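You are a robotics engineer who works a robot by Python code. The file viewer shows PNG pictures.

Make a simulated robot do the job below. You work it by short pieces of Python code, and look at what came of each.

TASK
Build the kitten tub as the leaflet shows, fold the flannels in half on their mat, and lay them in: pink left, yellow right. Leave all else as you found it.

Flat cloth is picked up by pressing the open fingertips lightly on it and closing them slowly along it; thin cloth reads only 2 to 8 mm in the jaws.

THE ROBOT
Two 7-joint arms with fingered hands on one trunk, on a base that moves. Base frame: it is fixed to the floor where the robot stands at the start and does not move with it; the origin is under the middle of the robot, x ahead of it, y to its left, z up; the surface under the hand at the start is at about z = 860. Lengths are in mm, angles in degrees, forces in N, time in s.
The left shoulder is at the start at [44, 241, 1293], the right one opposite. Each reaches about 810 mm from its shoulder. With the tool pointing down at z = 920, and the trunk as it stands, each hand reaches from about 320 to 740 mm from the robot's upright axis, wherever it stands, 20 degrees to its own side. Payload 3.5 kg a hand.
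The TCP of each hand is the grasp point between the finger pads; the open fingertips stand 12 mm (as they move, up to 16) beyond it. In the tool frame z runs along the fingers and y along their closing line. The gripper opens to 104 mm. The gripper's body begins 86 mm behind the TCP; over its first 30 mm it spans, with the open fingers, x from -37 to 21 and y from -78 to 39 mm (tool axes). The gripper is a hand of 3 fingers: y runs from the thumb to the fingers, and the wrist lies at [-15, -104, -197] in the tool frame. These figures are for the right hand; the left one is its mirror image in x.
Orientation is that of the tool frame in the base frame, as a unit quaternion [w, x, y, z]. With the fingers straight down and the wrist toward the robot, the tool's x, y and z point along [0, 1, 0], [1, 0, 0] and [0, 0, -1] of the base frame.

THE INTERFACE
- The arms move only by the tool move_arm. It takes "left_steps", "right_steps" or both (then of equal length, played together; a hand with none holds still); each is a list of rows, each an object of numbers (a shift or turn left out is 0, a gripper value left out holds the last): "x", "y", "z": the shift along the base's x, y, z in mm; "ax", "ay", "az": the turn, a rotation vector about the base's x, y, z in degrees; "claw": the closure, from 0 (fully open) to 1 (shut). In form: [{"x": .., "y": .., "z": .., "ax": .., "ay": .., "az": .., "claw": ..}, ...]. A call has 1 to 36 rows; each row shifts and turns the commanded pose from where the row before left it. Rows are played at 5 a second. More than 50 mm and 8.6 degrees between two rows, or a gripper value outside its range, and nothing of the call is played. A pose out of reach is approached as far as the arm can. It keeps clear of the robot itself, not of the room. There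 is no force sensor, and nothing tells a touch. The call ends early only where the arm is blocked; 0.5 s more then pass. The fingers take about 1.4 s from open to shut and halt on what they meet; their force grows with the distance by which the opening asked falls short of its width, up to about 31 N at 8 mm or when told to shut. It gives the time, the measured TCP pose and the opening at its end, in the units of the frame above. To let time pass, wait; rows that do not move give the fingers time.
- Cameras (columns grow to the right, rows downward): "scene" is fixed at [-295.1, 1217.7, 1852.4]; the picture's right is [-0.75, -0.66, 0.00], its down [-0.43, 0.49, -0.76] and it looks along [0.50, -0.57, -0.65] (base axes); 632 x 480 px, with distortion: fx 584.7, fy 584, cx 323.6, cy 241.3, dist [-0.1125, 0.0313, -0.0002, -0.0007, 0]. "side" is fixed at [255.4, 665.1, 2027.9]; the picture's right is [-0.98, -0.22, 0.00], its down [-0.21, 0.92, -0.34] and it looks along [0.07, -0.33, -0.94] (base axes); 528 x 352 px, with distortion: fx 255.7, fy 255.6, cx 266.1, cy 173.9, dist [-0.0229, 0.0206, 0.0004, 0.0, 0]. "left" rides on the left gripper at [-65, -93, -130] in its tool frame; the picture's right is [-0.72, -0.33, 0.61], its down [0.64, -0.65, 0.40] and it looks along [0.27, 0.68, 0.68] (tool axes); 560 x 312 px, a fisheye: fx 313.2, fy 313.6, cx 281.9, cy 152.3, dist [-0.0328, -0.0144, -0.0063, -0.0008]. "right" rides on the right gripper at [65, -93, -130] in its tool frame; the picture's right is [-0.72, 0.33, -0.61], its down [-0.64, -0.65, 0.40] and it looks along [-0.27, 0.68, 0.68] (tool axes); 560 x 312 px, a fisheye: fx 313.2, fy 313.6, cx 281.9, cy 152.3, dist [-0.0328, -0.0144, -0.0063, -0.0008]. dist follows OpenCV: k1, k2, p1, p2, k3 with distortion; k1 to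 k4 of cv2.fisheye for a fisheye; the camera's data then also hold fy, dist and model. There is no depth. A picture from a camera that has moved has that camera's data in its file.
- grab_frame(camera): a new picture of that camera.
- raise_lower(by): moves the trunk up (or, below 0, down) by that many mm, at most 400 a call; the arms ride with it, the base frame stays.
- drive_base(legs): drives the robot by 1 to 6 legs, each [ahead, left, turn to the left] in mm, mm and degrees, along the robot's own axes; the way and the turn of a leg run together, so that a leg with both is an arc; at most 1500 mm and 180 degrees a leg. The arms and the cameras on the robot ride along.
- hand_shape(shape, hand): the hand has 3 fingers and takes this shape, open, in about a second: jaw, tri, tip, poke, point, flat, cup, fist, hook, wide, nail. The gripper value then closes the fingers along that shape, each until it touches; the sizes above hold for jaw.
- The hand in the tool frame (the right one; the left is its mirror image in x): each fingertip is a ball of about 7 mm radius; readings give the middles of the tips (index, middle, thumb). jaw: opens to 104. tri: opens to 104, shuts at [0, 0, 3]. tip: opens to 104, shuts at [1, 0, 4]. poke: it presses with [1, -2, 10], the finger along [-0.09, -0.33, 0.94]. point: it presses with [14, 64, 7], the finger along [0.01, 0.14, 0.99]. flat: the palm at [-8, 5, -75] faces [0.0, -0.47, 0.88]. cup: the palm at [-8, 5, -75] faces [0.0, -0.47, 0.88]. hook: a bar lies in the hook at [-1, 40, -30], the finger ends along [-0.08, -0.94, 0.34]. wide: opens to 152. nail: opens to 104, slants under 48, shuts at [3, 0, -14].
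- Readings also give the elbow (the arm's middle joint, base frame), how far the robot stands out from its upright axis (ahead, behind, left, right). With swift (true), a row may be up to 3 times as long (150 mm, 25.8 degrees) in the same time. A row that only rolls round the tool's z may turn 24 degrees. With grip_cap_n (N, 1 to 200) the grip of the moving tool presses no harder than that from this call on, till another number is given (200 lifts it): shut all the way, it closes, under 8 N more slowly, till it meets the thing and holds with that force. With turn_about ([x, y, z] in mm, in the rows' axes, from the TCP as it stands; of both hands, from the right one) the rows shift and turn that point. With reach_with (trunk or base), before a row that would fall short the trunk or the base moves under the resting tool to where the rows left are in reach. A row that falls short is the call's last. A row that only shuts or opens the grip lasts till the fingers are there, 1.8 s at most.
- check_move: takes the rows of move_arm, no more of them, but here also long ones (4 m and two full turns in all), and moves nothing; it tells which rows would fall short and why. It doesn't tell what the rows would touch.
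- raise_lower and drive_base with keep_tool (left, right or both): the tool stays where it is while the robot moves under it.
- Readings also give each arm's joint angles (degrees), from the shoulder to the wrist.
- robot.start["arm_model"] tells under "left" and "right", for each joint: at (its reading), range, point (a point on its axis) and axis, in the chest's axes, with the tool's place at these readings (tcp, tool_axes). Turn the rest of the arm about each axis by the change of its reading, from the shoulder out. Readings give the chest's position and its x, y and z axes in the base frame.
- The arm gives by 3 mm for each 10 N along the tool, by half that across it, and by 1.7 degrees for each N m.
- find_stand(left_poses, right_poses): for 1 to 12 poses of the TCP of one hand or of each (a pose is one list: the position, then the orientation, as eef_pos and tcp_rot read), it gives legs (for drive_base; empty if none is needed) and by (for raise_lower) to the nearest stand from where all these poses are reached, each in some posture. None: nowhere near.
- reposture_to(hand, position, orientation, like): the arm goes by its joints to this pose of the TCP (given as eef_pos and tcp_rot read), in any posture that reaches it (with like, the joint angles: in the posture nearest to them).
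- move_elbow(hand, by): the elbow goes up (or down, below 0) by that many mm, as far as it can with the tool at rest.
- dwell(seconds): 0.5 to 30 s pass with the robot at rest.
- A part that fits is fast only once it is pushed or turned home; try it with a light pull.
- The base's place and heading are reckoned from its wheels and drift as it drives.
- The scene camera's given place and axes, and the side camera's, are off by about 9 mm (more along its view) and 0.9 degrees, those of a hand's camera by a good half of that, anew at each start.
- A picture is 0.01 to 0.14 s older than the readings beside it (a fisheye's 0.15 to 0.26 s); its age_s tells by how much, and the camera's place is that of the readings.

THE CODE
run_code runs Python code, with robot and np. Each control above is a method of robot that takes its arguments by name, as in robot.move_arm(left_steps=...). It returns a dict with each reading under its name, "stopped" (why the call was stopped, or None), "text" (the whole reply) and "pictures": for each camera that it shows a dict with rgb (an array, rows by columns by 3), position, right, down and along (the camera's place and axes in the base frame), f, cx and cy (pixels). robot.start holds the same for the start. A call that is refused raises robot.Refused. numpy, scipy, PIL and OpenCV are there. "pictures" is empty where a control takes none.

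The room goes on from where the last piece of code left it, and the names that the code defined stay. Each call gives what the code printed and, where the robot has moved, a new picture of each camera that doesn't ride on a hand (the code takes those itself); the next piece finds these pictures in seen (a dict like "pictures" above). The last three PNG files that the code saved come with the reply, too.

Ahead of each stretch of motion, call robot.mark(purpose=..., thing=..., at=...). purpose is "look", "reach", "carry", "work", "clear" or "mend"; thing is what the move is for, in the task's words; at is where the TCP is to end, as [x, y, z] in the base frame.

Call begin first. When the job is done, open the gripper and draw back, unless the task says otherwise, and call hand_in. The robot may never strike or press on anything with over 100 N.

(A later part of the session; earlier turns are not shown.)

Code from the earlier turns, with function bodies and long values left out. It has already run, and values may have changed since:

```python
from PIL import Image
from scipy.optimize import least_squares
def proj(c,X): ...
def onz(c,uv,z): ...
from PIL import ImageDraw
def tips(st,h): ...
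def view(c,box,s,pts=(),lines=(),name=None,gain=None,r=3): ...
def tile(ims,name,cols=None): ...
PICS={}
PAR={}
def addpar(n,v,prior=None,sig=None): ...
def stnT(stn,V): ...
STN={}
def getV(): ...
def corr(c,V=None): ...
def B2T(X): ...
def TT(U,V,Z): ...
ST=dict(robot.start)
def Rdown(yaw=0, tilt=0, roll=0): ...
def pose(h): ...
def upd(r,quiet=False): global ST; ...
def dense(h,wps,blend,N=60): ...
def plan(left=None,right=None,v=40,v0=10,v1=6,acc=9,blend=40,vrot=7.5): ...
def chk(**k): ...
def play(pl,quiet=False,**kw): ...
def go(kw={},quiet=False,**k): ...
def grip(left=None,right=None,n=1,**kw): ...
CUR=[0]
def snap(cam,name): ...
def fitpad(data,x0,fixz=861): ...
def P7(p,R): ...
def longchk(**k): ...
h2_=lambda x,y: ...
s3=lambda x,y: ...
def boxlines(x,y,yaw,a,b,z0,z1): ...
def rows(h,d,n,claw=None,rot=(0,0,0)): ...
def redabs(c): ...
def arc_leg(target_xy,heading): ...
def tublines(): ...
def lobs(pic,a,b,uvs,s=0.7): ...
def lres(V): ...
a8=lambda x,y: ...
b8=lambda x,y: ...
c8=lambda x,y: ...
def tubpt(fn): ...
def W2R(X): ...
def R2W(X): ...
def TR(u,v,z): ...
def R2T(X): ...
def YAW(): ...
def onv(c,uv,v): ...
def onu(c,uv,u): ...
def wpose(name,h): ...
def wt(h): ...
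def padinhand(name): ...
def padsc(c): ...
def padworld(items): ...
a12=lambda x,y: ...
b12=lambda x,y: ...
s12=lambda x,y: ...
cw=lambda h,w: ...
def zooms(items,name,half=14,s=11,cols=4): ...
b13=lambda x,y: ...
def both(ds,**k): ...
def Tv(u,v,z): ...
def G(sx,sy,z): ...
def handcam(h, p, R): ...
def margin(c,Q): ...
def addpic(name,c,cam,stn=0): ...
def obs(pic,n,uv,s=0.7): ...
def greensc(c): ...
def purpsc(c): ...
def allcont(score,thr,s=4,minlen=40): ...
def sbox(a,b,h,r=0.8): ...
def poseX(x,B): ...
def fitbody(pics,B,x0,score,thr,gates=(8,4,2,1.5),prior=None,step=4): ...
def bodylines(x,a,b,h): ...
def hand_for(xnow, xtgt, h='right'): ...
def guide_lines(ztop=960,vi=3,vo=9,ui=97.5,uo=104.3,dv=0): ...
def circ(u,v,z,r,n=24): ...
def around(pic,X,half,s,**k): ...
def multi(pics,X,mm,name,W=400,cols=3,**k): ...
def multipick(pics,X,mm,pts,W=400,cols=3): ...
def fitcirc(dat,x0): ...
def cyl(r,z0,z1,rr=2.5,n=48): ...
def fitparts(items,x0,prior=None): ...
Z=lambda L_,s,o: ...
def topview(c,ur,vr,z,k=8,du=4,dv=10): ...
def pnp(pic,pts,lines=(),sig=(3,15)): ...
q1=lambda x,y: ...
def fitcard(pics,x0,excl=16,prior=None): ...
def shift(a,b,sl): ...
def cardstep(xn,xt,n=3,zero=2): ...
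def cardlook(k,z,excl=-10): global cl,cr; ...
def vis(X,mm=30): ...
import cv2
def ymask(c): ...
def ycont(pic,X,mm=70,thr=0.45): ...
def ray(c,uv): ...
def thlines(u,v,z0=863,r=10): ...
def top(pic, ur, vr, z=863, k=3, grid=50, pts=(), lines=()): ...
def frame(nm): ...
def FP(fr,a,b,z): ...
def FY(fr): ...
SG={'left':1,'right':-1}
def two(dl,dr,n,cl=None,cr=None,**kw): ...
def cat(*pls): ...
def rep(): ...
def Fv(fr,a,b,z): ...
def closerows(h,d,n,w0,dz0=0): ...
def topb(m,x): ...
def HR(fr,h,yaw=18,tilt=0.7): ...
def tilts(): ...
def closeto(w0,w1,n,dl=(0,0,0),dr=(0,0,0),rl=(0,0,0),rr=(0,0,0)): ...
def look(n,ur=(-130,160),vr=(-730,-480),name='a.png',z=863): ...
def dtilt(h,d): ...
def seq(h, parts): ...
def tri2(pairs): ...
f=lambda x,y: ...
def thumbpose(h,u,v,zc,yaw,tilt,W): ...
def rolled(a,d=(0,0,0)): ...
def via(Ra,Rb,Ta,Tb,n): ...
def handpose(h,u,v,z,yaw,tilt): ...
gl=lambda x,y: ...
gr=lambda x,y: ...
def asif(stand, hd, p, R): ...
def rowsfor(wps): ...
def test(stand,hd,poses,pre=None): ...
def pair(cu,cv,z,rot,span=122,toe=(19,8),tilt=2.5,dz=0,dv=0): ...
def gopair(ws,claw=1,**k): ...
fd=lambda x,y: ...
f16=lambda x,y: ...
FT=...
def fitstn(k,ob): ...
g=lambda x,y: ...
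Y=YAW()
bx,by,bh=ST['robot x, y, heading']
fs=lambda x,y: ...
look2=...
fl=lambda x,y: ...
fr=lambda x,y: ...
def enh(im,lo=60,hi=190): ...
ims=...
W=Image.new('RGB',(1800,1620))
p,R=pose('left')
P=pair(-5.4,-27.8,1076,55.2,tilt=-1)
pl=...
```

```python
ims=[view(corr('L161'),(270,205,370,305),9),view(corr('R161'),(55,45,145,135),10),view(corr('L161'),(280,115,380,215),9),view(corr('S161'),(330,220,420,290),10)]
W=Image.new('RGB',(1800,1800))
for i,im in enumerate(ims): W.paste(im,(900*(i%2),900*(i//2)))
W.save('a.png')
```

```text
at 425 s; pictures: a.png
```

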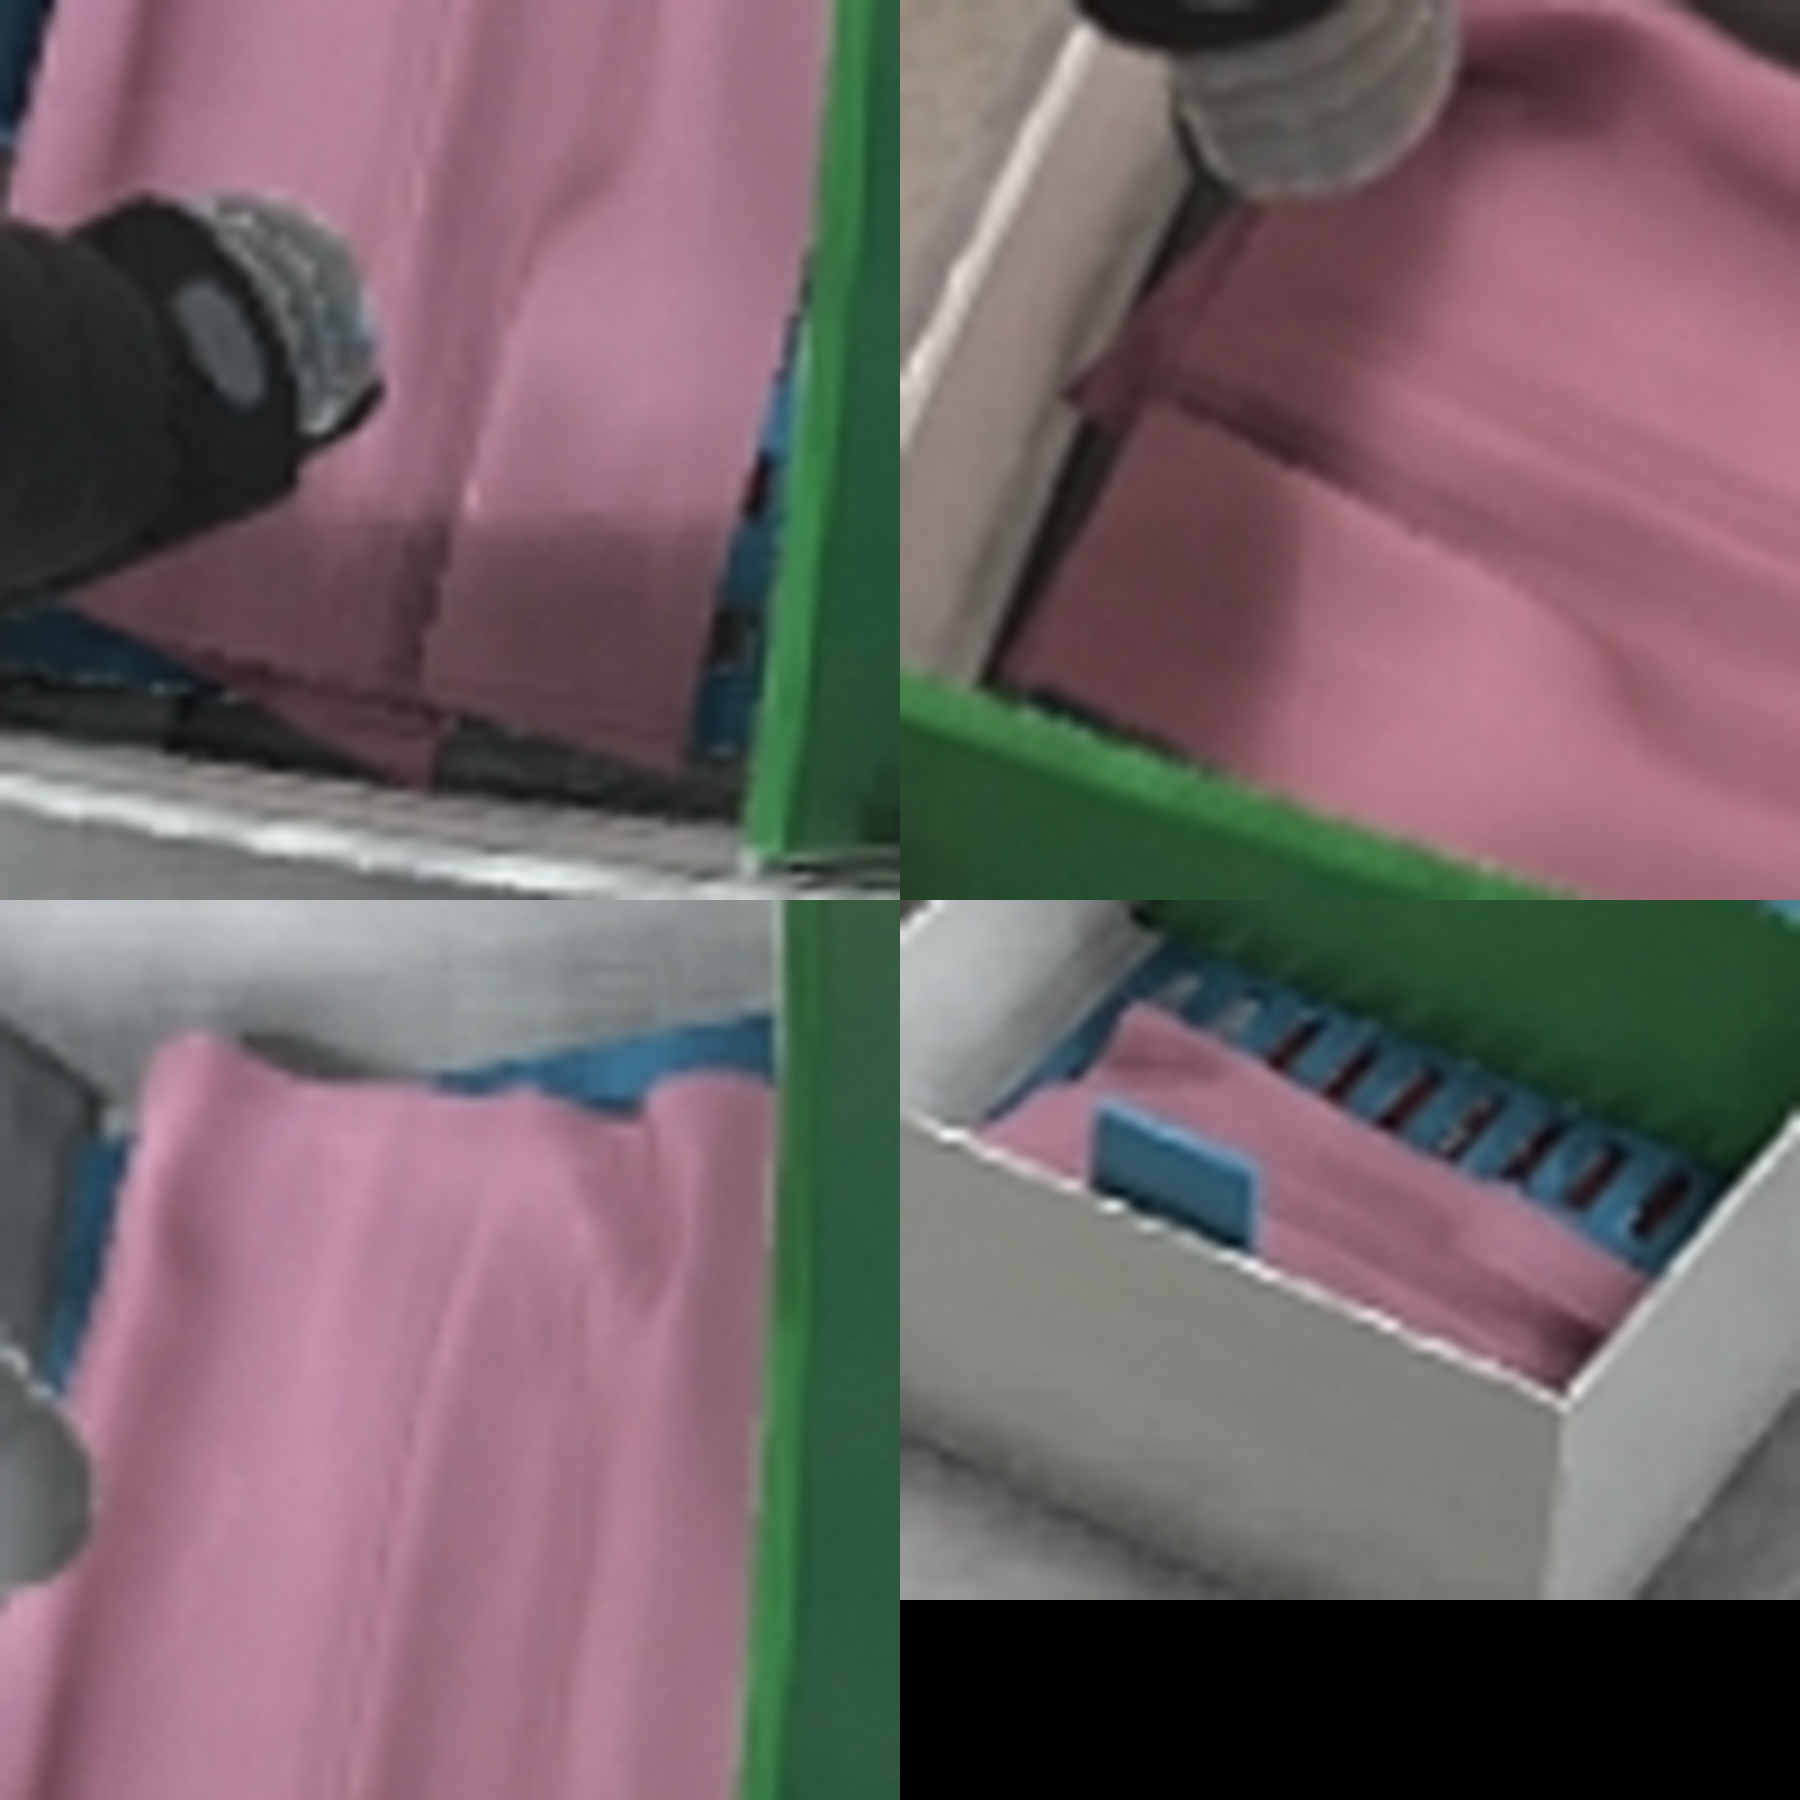

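```python
print(bx,by,bh,Y)
pickP=[pair(55,-602,1000,3,tilt=-2),pair(62,-602,876,3,tilt=-3.5)]
for st,hd in [((-405,-450),0),((-405,-450),8),((-400,-440),0),((-400,-420),0)]:
    print(st,hd,test(st,hd,pickP))
layP=[pair(-3,-120,1125,90),pair(-3,-130,1030,90),pair(-3,-100,965,90,tilt=8),pair(-3,-45,921,90,tilt=14)]
for st,hd in [((-405,-450),42),((-405,-450),47),((-405,-450),52),((-400,-440),47),((-400,-420),47),((-400,-420),52)]:
    print(st,hd,test(st,hd,layP))
```

```text
-5.4 -89.1 62.5 10.25148714184453
(-405, -450) 0 every row is in reach
(-405, -450) 8 every row is in reach
(-400, -440) 0 every row is in reach
(-400, -420) 0 every row is in reach
(-405, -450) 42 every row is in reach
(-405, -450) 47 every row is in reach
(-405, -450) 52 every row is in reach
(-400, -440) 47 every row is in reach
(-400, -420) 47 every row is in reach
(-400, -420) 52 every row is in reach
at 425 s; pictures: scene, side
```

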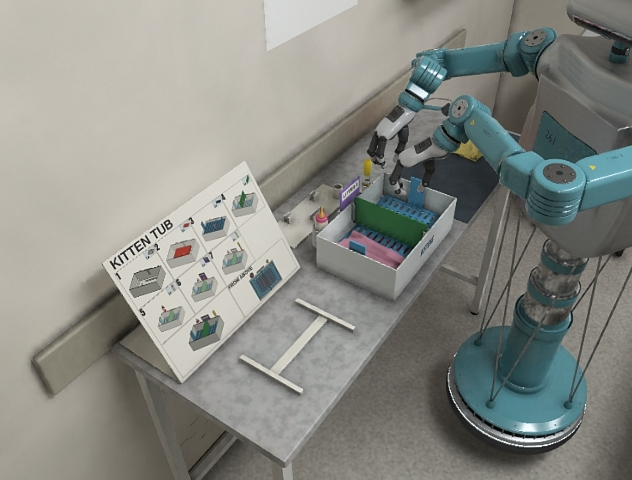

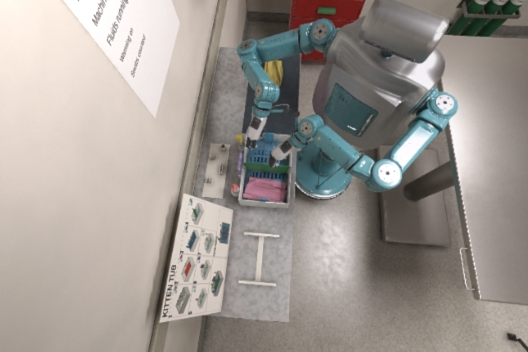

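```python
leg=arc_leg(TR(-406,-455,0)[:2],Y+0); print(leg)
robot.mark(purpose='reach',thing='yellow flannel',at=[float(x) for x in TR(56,-595,1075)])
r=robot.drive_base(legs=[leg]); upd(r)
CUR[0]=4; STN[4]=np.r_[ST['robot x, y, heading'][:2],0]; addpar('stn4',[0,0,0],sig=[12,12,1.5])
print(PAR['stn3']['v'],PAR['stn2']['v'] if 'stn2' in PAR else None)
rep(); look(162,(-140,160),(-770,-480),'a.png')
```

```text
[-73.47591130223852, -135.6759900933446, -52.24851285815547]
left [ 481.2 -231.8 1073.7] yaw -6.2 z [-0.017, 0.001, -1.0] w 28.5 q [87.6, 5.7, -87.2, 98.3, 49.2, -84.3, 76.8]
right [ 507.9 -351.9 1076.6] yaw 21.2 z [-0.007, -0.007, -1.0] w 23.9 q [57.4, 50.8, -50.4, 125.0, 48.0, -86.8, 48.7]
t 427.7 base [16.3, -235.4, 10.4] chest [41.7, -230.7, 1294.3]
[-2.9 -2.6 -2.1] [-4.1 -2.2 -0.9]
left [  64.7 -514.7 1073.7] w 28.5 tips z [1069.3 1069.3 1071.5] [[-5.8, 21.9, 4.0], [11.2, 20.9, 4.0], [0.3, -22.0, 2.6]]
right [  74.  -637.4 1076.6] w 23.9 tips z [1072.7 1072.3 1073.6] [[5.2, 18.8, 3.7], [-11.0, 19.9, 4.2], [0.4, -21.5, 3.2]]
at 428 s; pictures: scene, side, a.png
```

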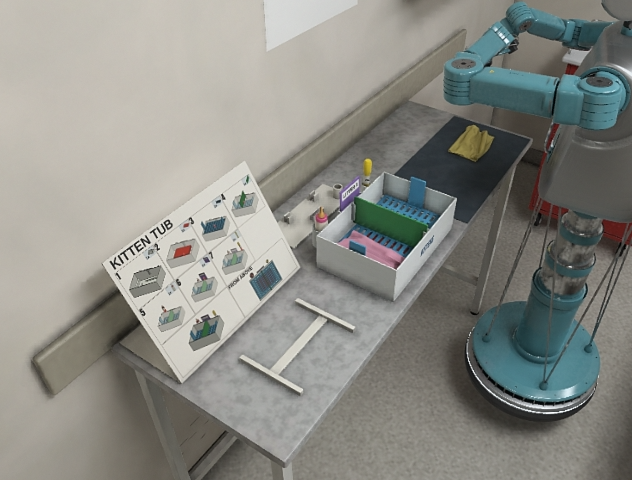

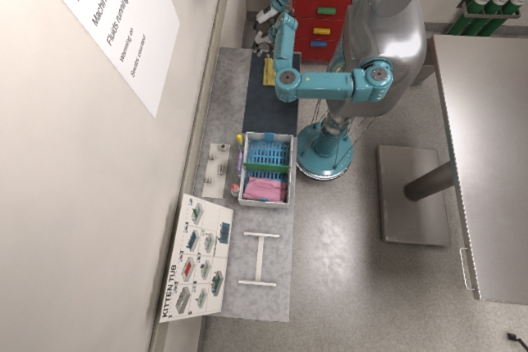

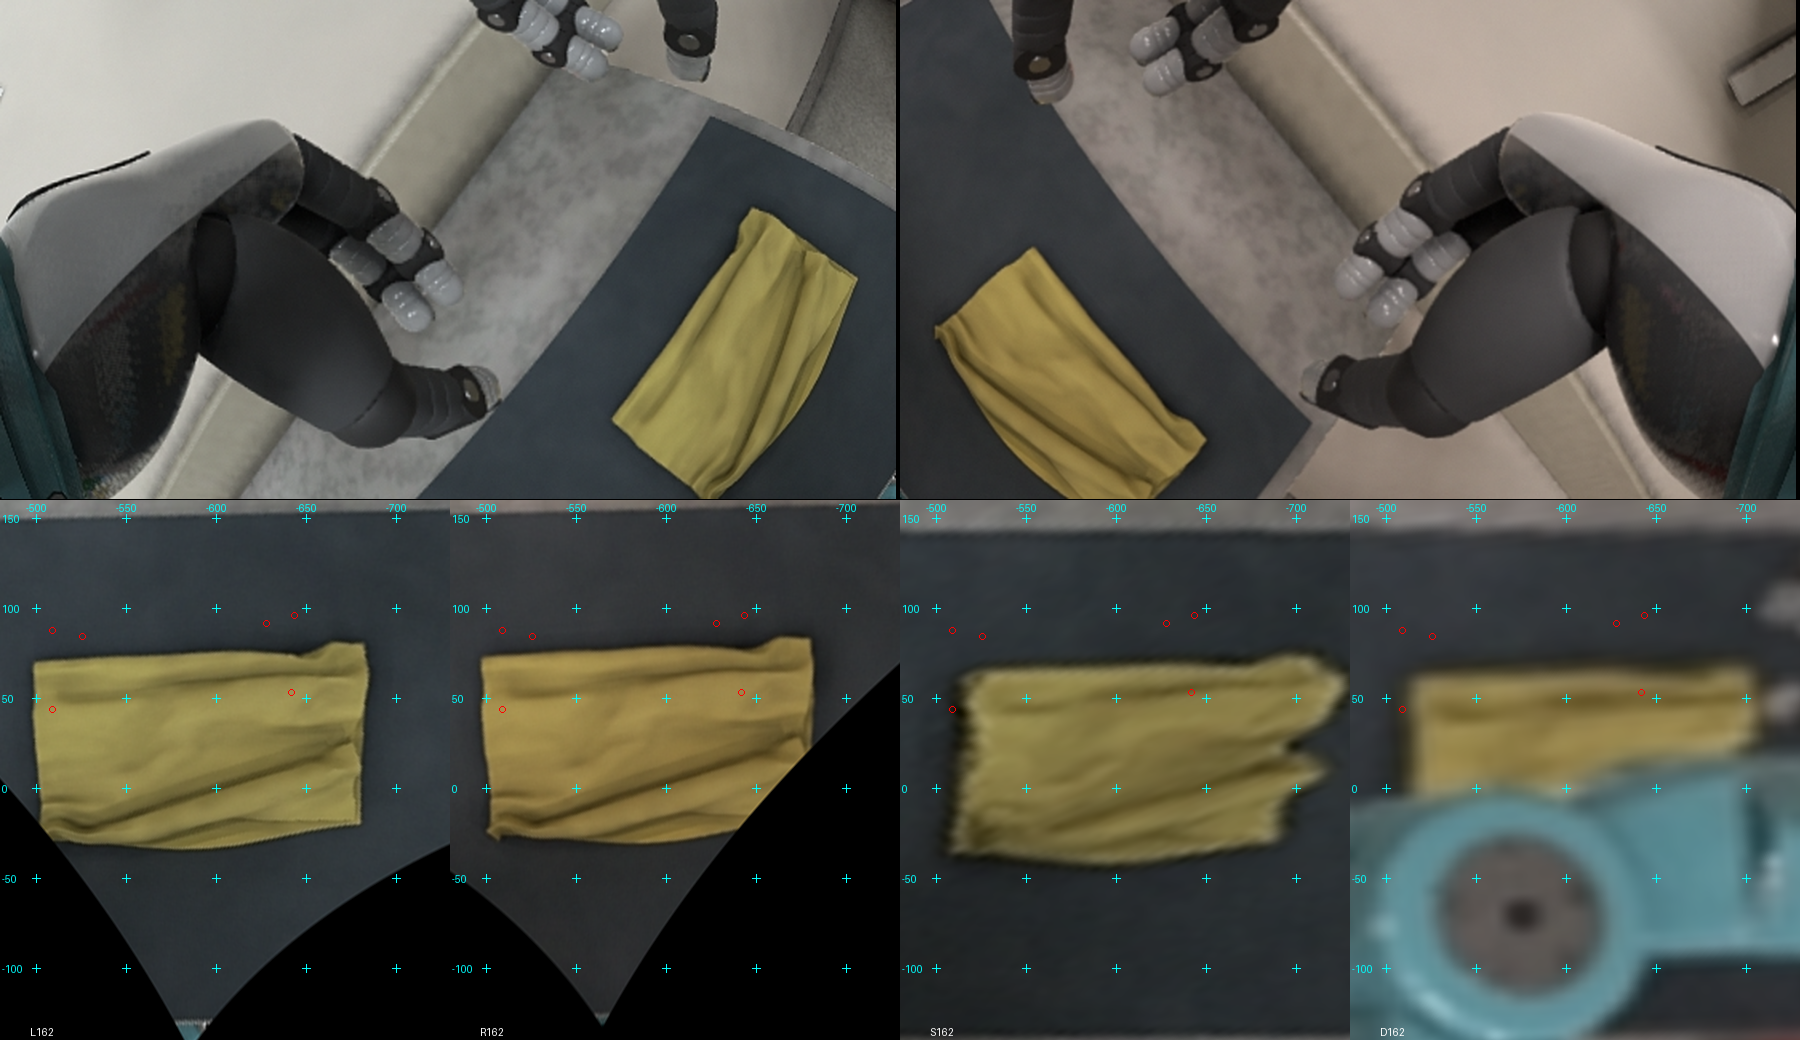

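```python
FT.update(matFL=(145.3,-210.5,860),matFR=(144.1,-752,860.5),matNL=(-134.4,-211,860))
def edgepts(pic,A,B,n=12,w=16):
    # find the mat's edge near the line A-B (T coordinates) in a picture
    c=corr(pic); g=cv2.cvtColor(np.ascontiguousarray(c['rgb']),cv2.COLOR_RGB2GRAY).astype(np.float32); out=[]
    A=np.array(A,float);B=np.array(B,float); d=(B-A)/np.linalg.norm(B-A); nn=np.array([-d[1],d[0]])
    for s in np.linspace(0,1,n):
        t=np.arange(-w,w,0.25); Q=(A+(B-A)*s)[None]+t[:,None]*nn
        uv=proj(c,TT(Q[:,0],Q[:,1],860.5)).astype(np.float32)
        if uv.min()<2 or uv[:,0].max()>557 or uv[:,1].max()>309: continue
        a=cv2.remap(g,uv[None,:,0],uv[None,:,1],cv2.INTER_CUBIC)[0]; gr=np.abs(np.convolve(np.gradient(a),np.ones(5)/5,'same')); gr[:4]=0; gr[-4:]=0
        i=gr.argmax(); out.append((pic,uv[i].astype(float)))
    return out
far=edgepts('L162',(151,-480),(154,-720))+edgepts('R162',(151,-440),(155,-720))
rt=edgepts('L162',(130,-740),(0,-740),8,10)+edgepts('R162',(140,-740),(110,-740),3,10)
V0=getV()
def res(x):
    V=dict(V0); V['stn4']=x
    a=[B2T(onz(corr(p,V),uv,860.5)) for p,uv in far]; b=[B2T(onz(corr(p,V),uv,860.5)) for p,uv in rt]
    return np.r_[[q[0]-(144.1+1.2*(q[1]+752)/541) for q in a],[q[1]+752 for q in b]]
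s=least_squares(res,[0,0,0],loss='soft_l1',f_scale=0.7); print(s.x.round(2),res(s.x).round(1))
PAR['stn4']['v']=s.x.copy(); Y=YAW(); bx,by,bh=ST['robot x, y, heading']; print(Y,R2T(np.array([bx,by,0])),bh-Y); rep()
tile([top(c,(-60,110),(-720,-490),z=865,k=3.8) for c in ('L162','R162')],'a.png',2)
```

```text
[-7.1 -2.8 -1.2] [-1.8 -1.7 -1.1 -1.3 -1.2 -1.6 -1.5 -1.1 -1.3 -1.2 -1.1 -1.   0.9  0.8  0.9  1.1  1.2  1.3  1.2  1.8  1.9  2.   1.6 12.3 -0.4 -0.7 -0.1  0.1 -0.3
  0.1 -0.5 -0.3  1.2  0.7  0.6]
9.42633204855195 [-403.4 -453.9    0. ] 0.97366795144805
left [  55.8 -526.5 1073.7] w 28.5 tips z [1069.3 1069.3 1071.5] [[-5.8, 21.9, 4.0], [11.2, 20.9, 4.0], [0.3, -22.0, 2.6]]
right [  62.5 -649.3 1076.6] w 23.9 tips z [1072.7 1072.3 1073.6] [[5.2, 18.8, 3.7], [-11.0, 19.9, 4.2], [0.4, -21.5, 3.2]]
at 428 s; pictures: a.png
```

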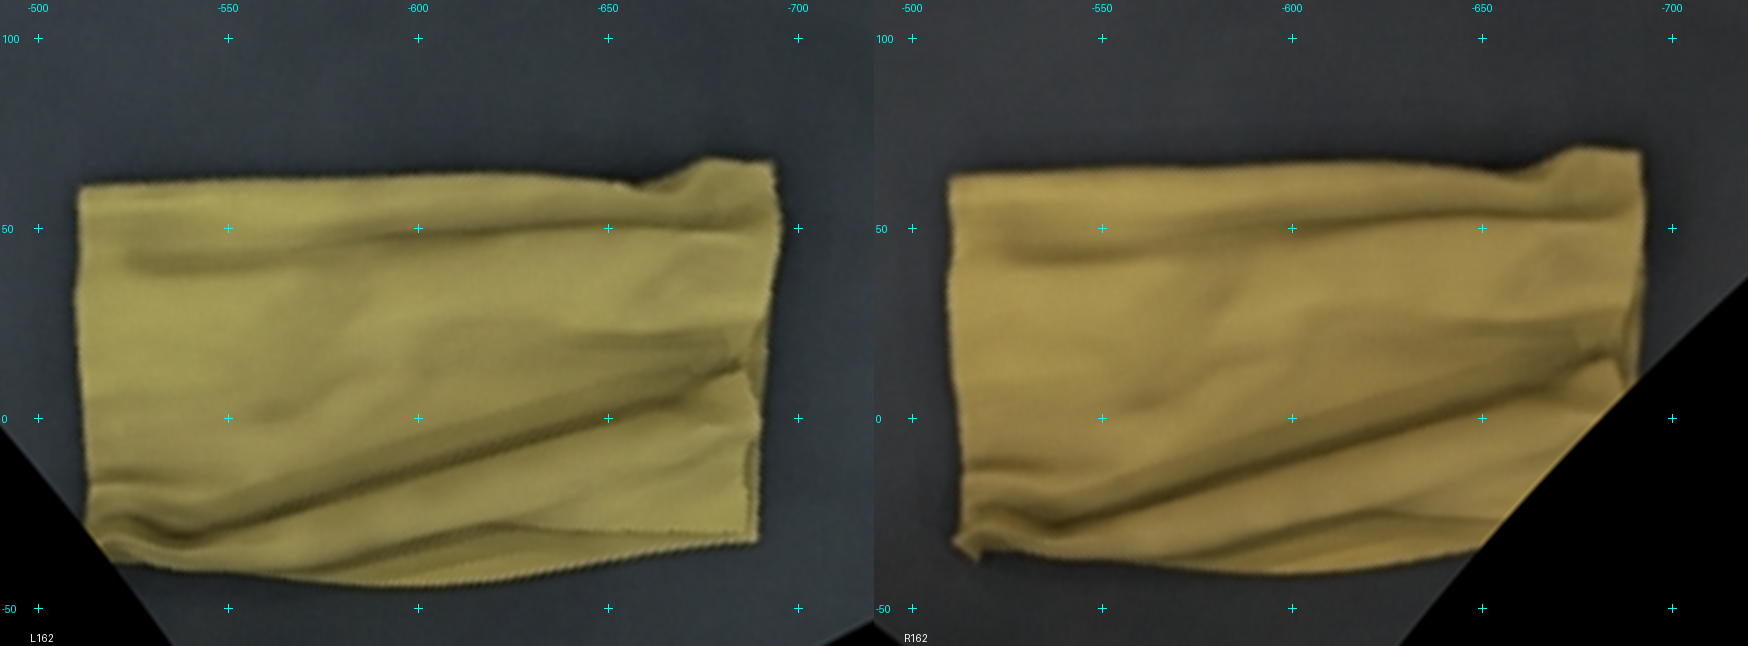

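```python
for n in range(143,155):
    for c in 'L':
        if c+str(n) in PICS:
            st=PICS[c+str(n)]['st']; k=PICS[c+str(n)]['stn']; Rs,ts=stnT(k,getV())
            print(n,k,st['clock'],[(B2T(Rs@np.array(st[h+'_eef_pos'])+ts).round(0).tolist(),st[h+'_width']) for h in SG])
ims=[]
for n in range(145,154):
    for c in 'LR':
        if c+str(n) in PICS:
            im=view(corr(c+str(n)),(0,0,560,312),1.07); ImageDraw.Draw(im).text((5,5),c+str(n),fill='red'); ims.append(im)
tile(ims,'a.png',3)
```

```text
143 2 386.2 [([46.0, -290.0, 875.0], 6.2), ([41.0, -415.0, 877.0], 5.6)]
144 2 387.9 [([34.0, -291.0, 920.0], 5.4), ([32.0, -413.0, 920.0], 3.7)]
145 2 391.9 [([-38.0, -488.0, 1126.0], 5.1), ([37.0, -583.0, 1125.0], 3.4)]
146 3 395.8 [([-120.0, 26.0, 1125.0], 5.1), ([2.0, 27.0, 1126.0], 3.3)]
148 3 400.5 [([-64.0, 17.0, 1031.0], 5.0), ([57.0, 16.0, 1031.0], 3.3)]
149 3 404.0 [([-63.0, 112.0, 923.0], 5.0), ([58.0, 113.0, 921.0], 3.3)]
150 3 406.2 [([-62.0, 101.0, 968.0], 20.6), ([56.0, 104.0, 967.0], 20.7)]
151 3 408.9 [([-57.0, 8.0, 1073.0], 24.3), ([46.0, -62.0, 1076.0], 23.9)]
152 3 408.9 [([-57.0, 8.0, 1073.0], 24.3), ([46.0, -62.0, 1076.0], 23.9)]
153 3 411.5 [([-18.0, 61.0, 917.0], 61.4), ([46.0, -62.0, 1076.0], 23.9)]
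154 3 414.0 [([-18.0, 81.0, 947.0], 61.4), ([46.0, -62.0, 1076.0], 23.9)]
at 428 s; pictures: a.png
```

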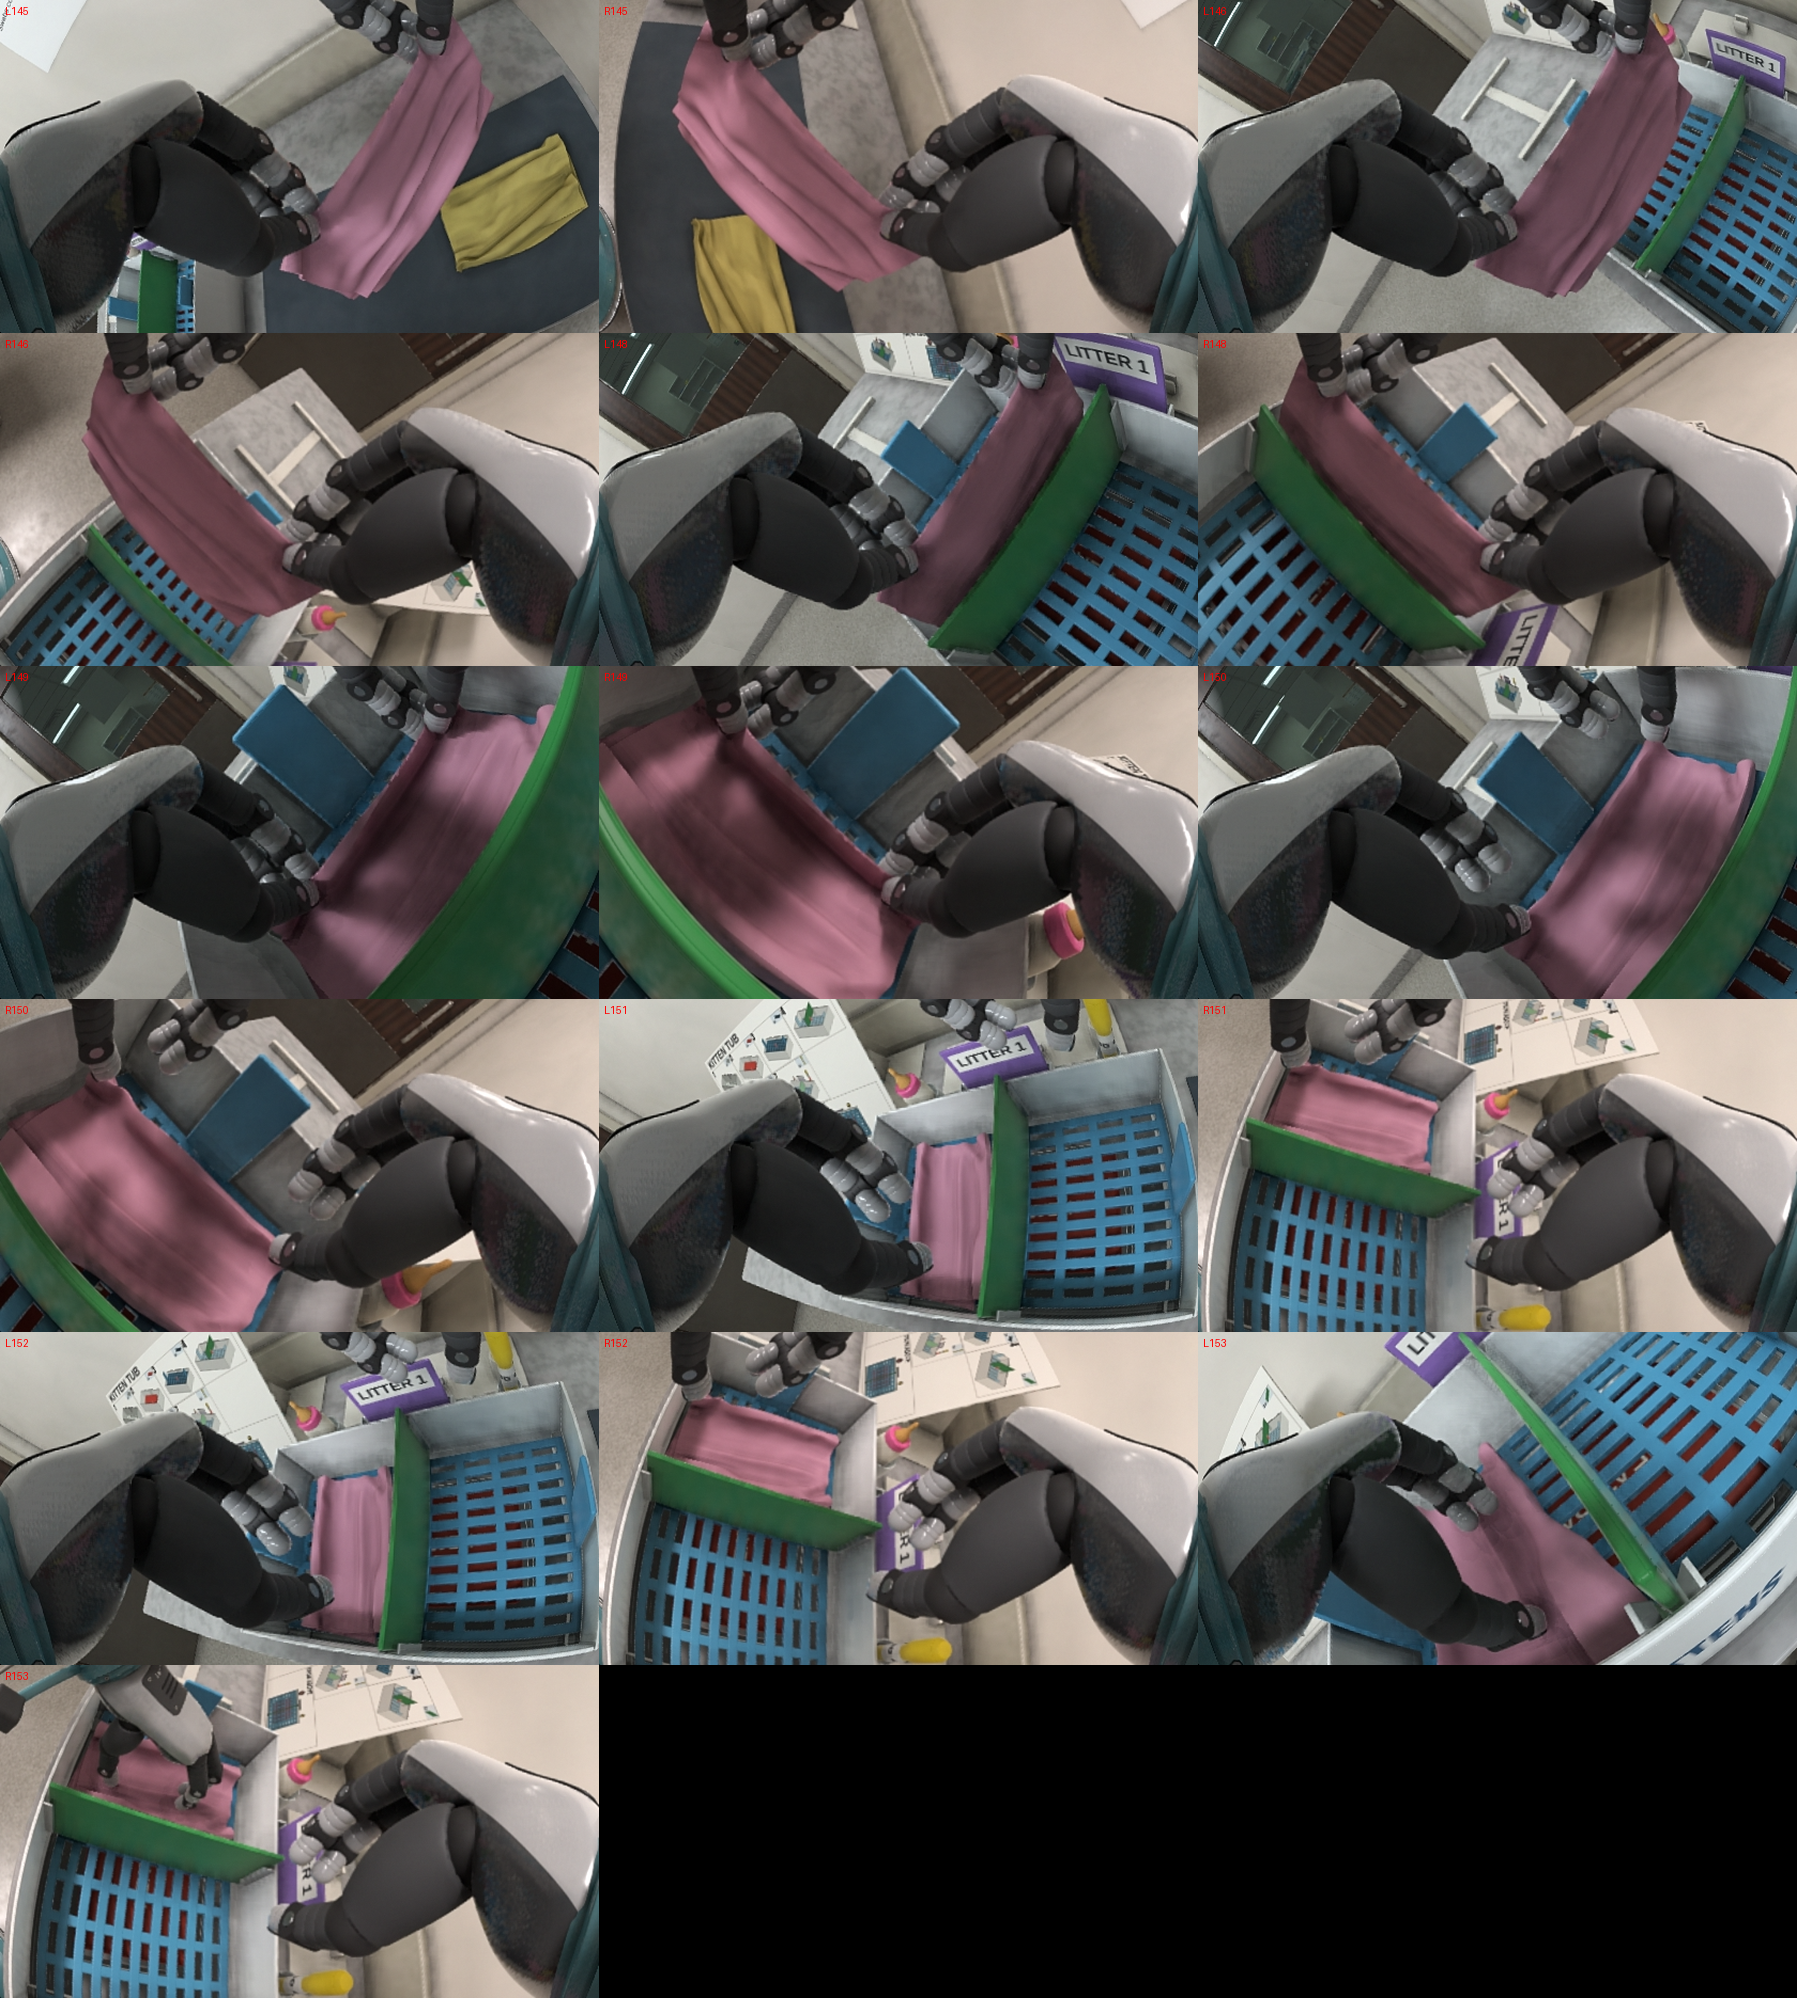

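```python
def tipsT(n,h):
    c=PICS['L%d'%n]; Rs,ts=stnT(c['stn'],getV()); return np.array([B2T(Rs@x+ts) for x in tips(c['st'],h)])
ims=[]
for n in range(139,145):
    if 'L%d'%n in PICS:
        st=PICS['L%d'%n]['st']; print(n,st['clock'],tipsT(n,'left').round(0).tolist(),tipsT(n,'right').round(0).tolist())
        for c in 'LR':
            ims.append(top(c+str(n),(-90,100),(-460,-240),z=865,k=2.1,pts=list(tipsT(n,'left'))+list(tipsT(n,'right'))))
tile(ims,'a.png',4)
ims=[]
for n in (141,142,143,144):
    for c in 'LR':
        if c+str(n) in PICS:
            im=view(corr(c+str(n)),(0,0,560,312),1.6); ImageDraw.Draw(im).text((5,5),c+str(n),fill='red'); ims.append(im)
tile(ims,'b.png',2)
```

```text
139 377.3 [[13.0, -278.0, 911.0], [15.0, -261.0, 911.0], [-41.0, -265.0, 911.0]] [[66.0, -401.0, 912.0], [70.0, -419.0, 914.0], [-27.0, -417.0, 909.0]]
140 380.4 [[74.0, -291.0, 877.0], [76.0, -273.0, 877.0], [-37.0, -268.0, 875.0]] [[67.0, -401.0, 913.0], [69.0, -418.0, 913.0], [-27.0, -417.0, 909.0]]
141 382.3 [[63.0, -302.0, 896.0], [71.0, -288.0, 895.0], [27.0, -281.0, 900.0]] [[66.0, -405.0, 893.0], [68.0, -422.0, 893.0], [25.0, -416.0, 897.0]]
142 383.7 [[70.0, -306.0, 872.0], [76.0, -290.0, 871.0], [31.0, -284.0, 875.0]] [[67.0, -407.0, 871.0], [69.0, -423.0, 870.0], [25.0, -417.0, 874.0]]
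143 386.2 [[53.0, -300.0, 871.0], [55.0, -281.0, 874.0], [42.0, -291.0, 874.0]] [[47.0, -408.0, 873.0], [49.0, -425.0, 875.0], [35.0, -415.0, 876.0]]
144 387.9 [[40.0, -301.0, 916.0], [43.0, -282.0, 919.0], [30.0, -292.0, 919.0]] [[38.0, -405.0, 915.0], [40.0, -423.0, 917.0], [28.0, -413.0, 919.0]]
at 428 s; pictures: a.png, b.png
```

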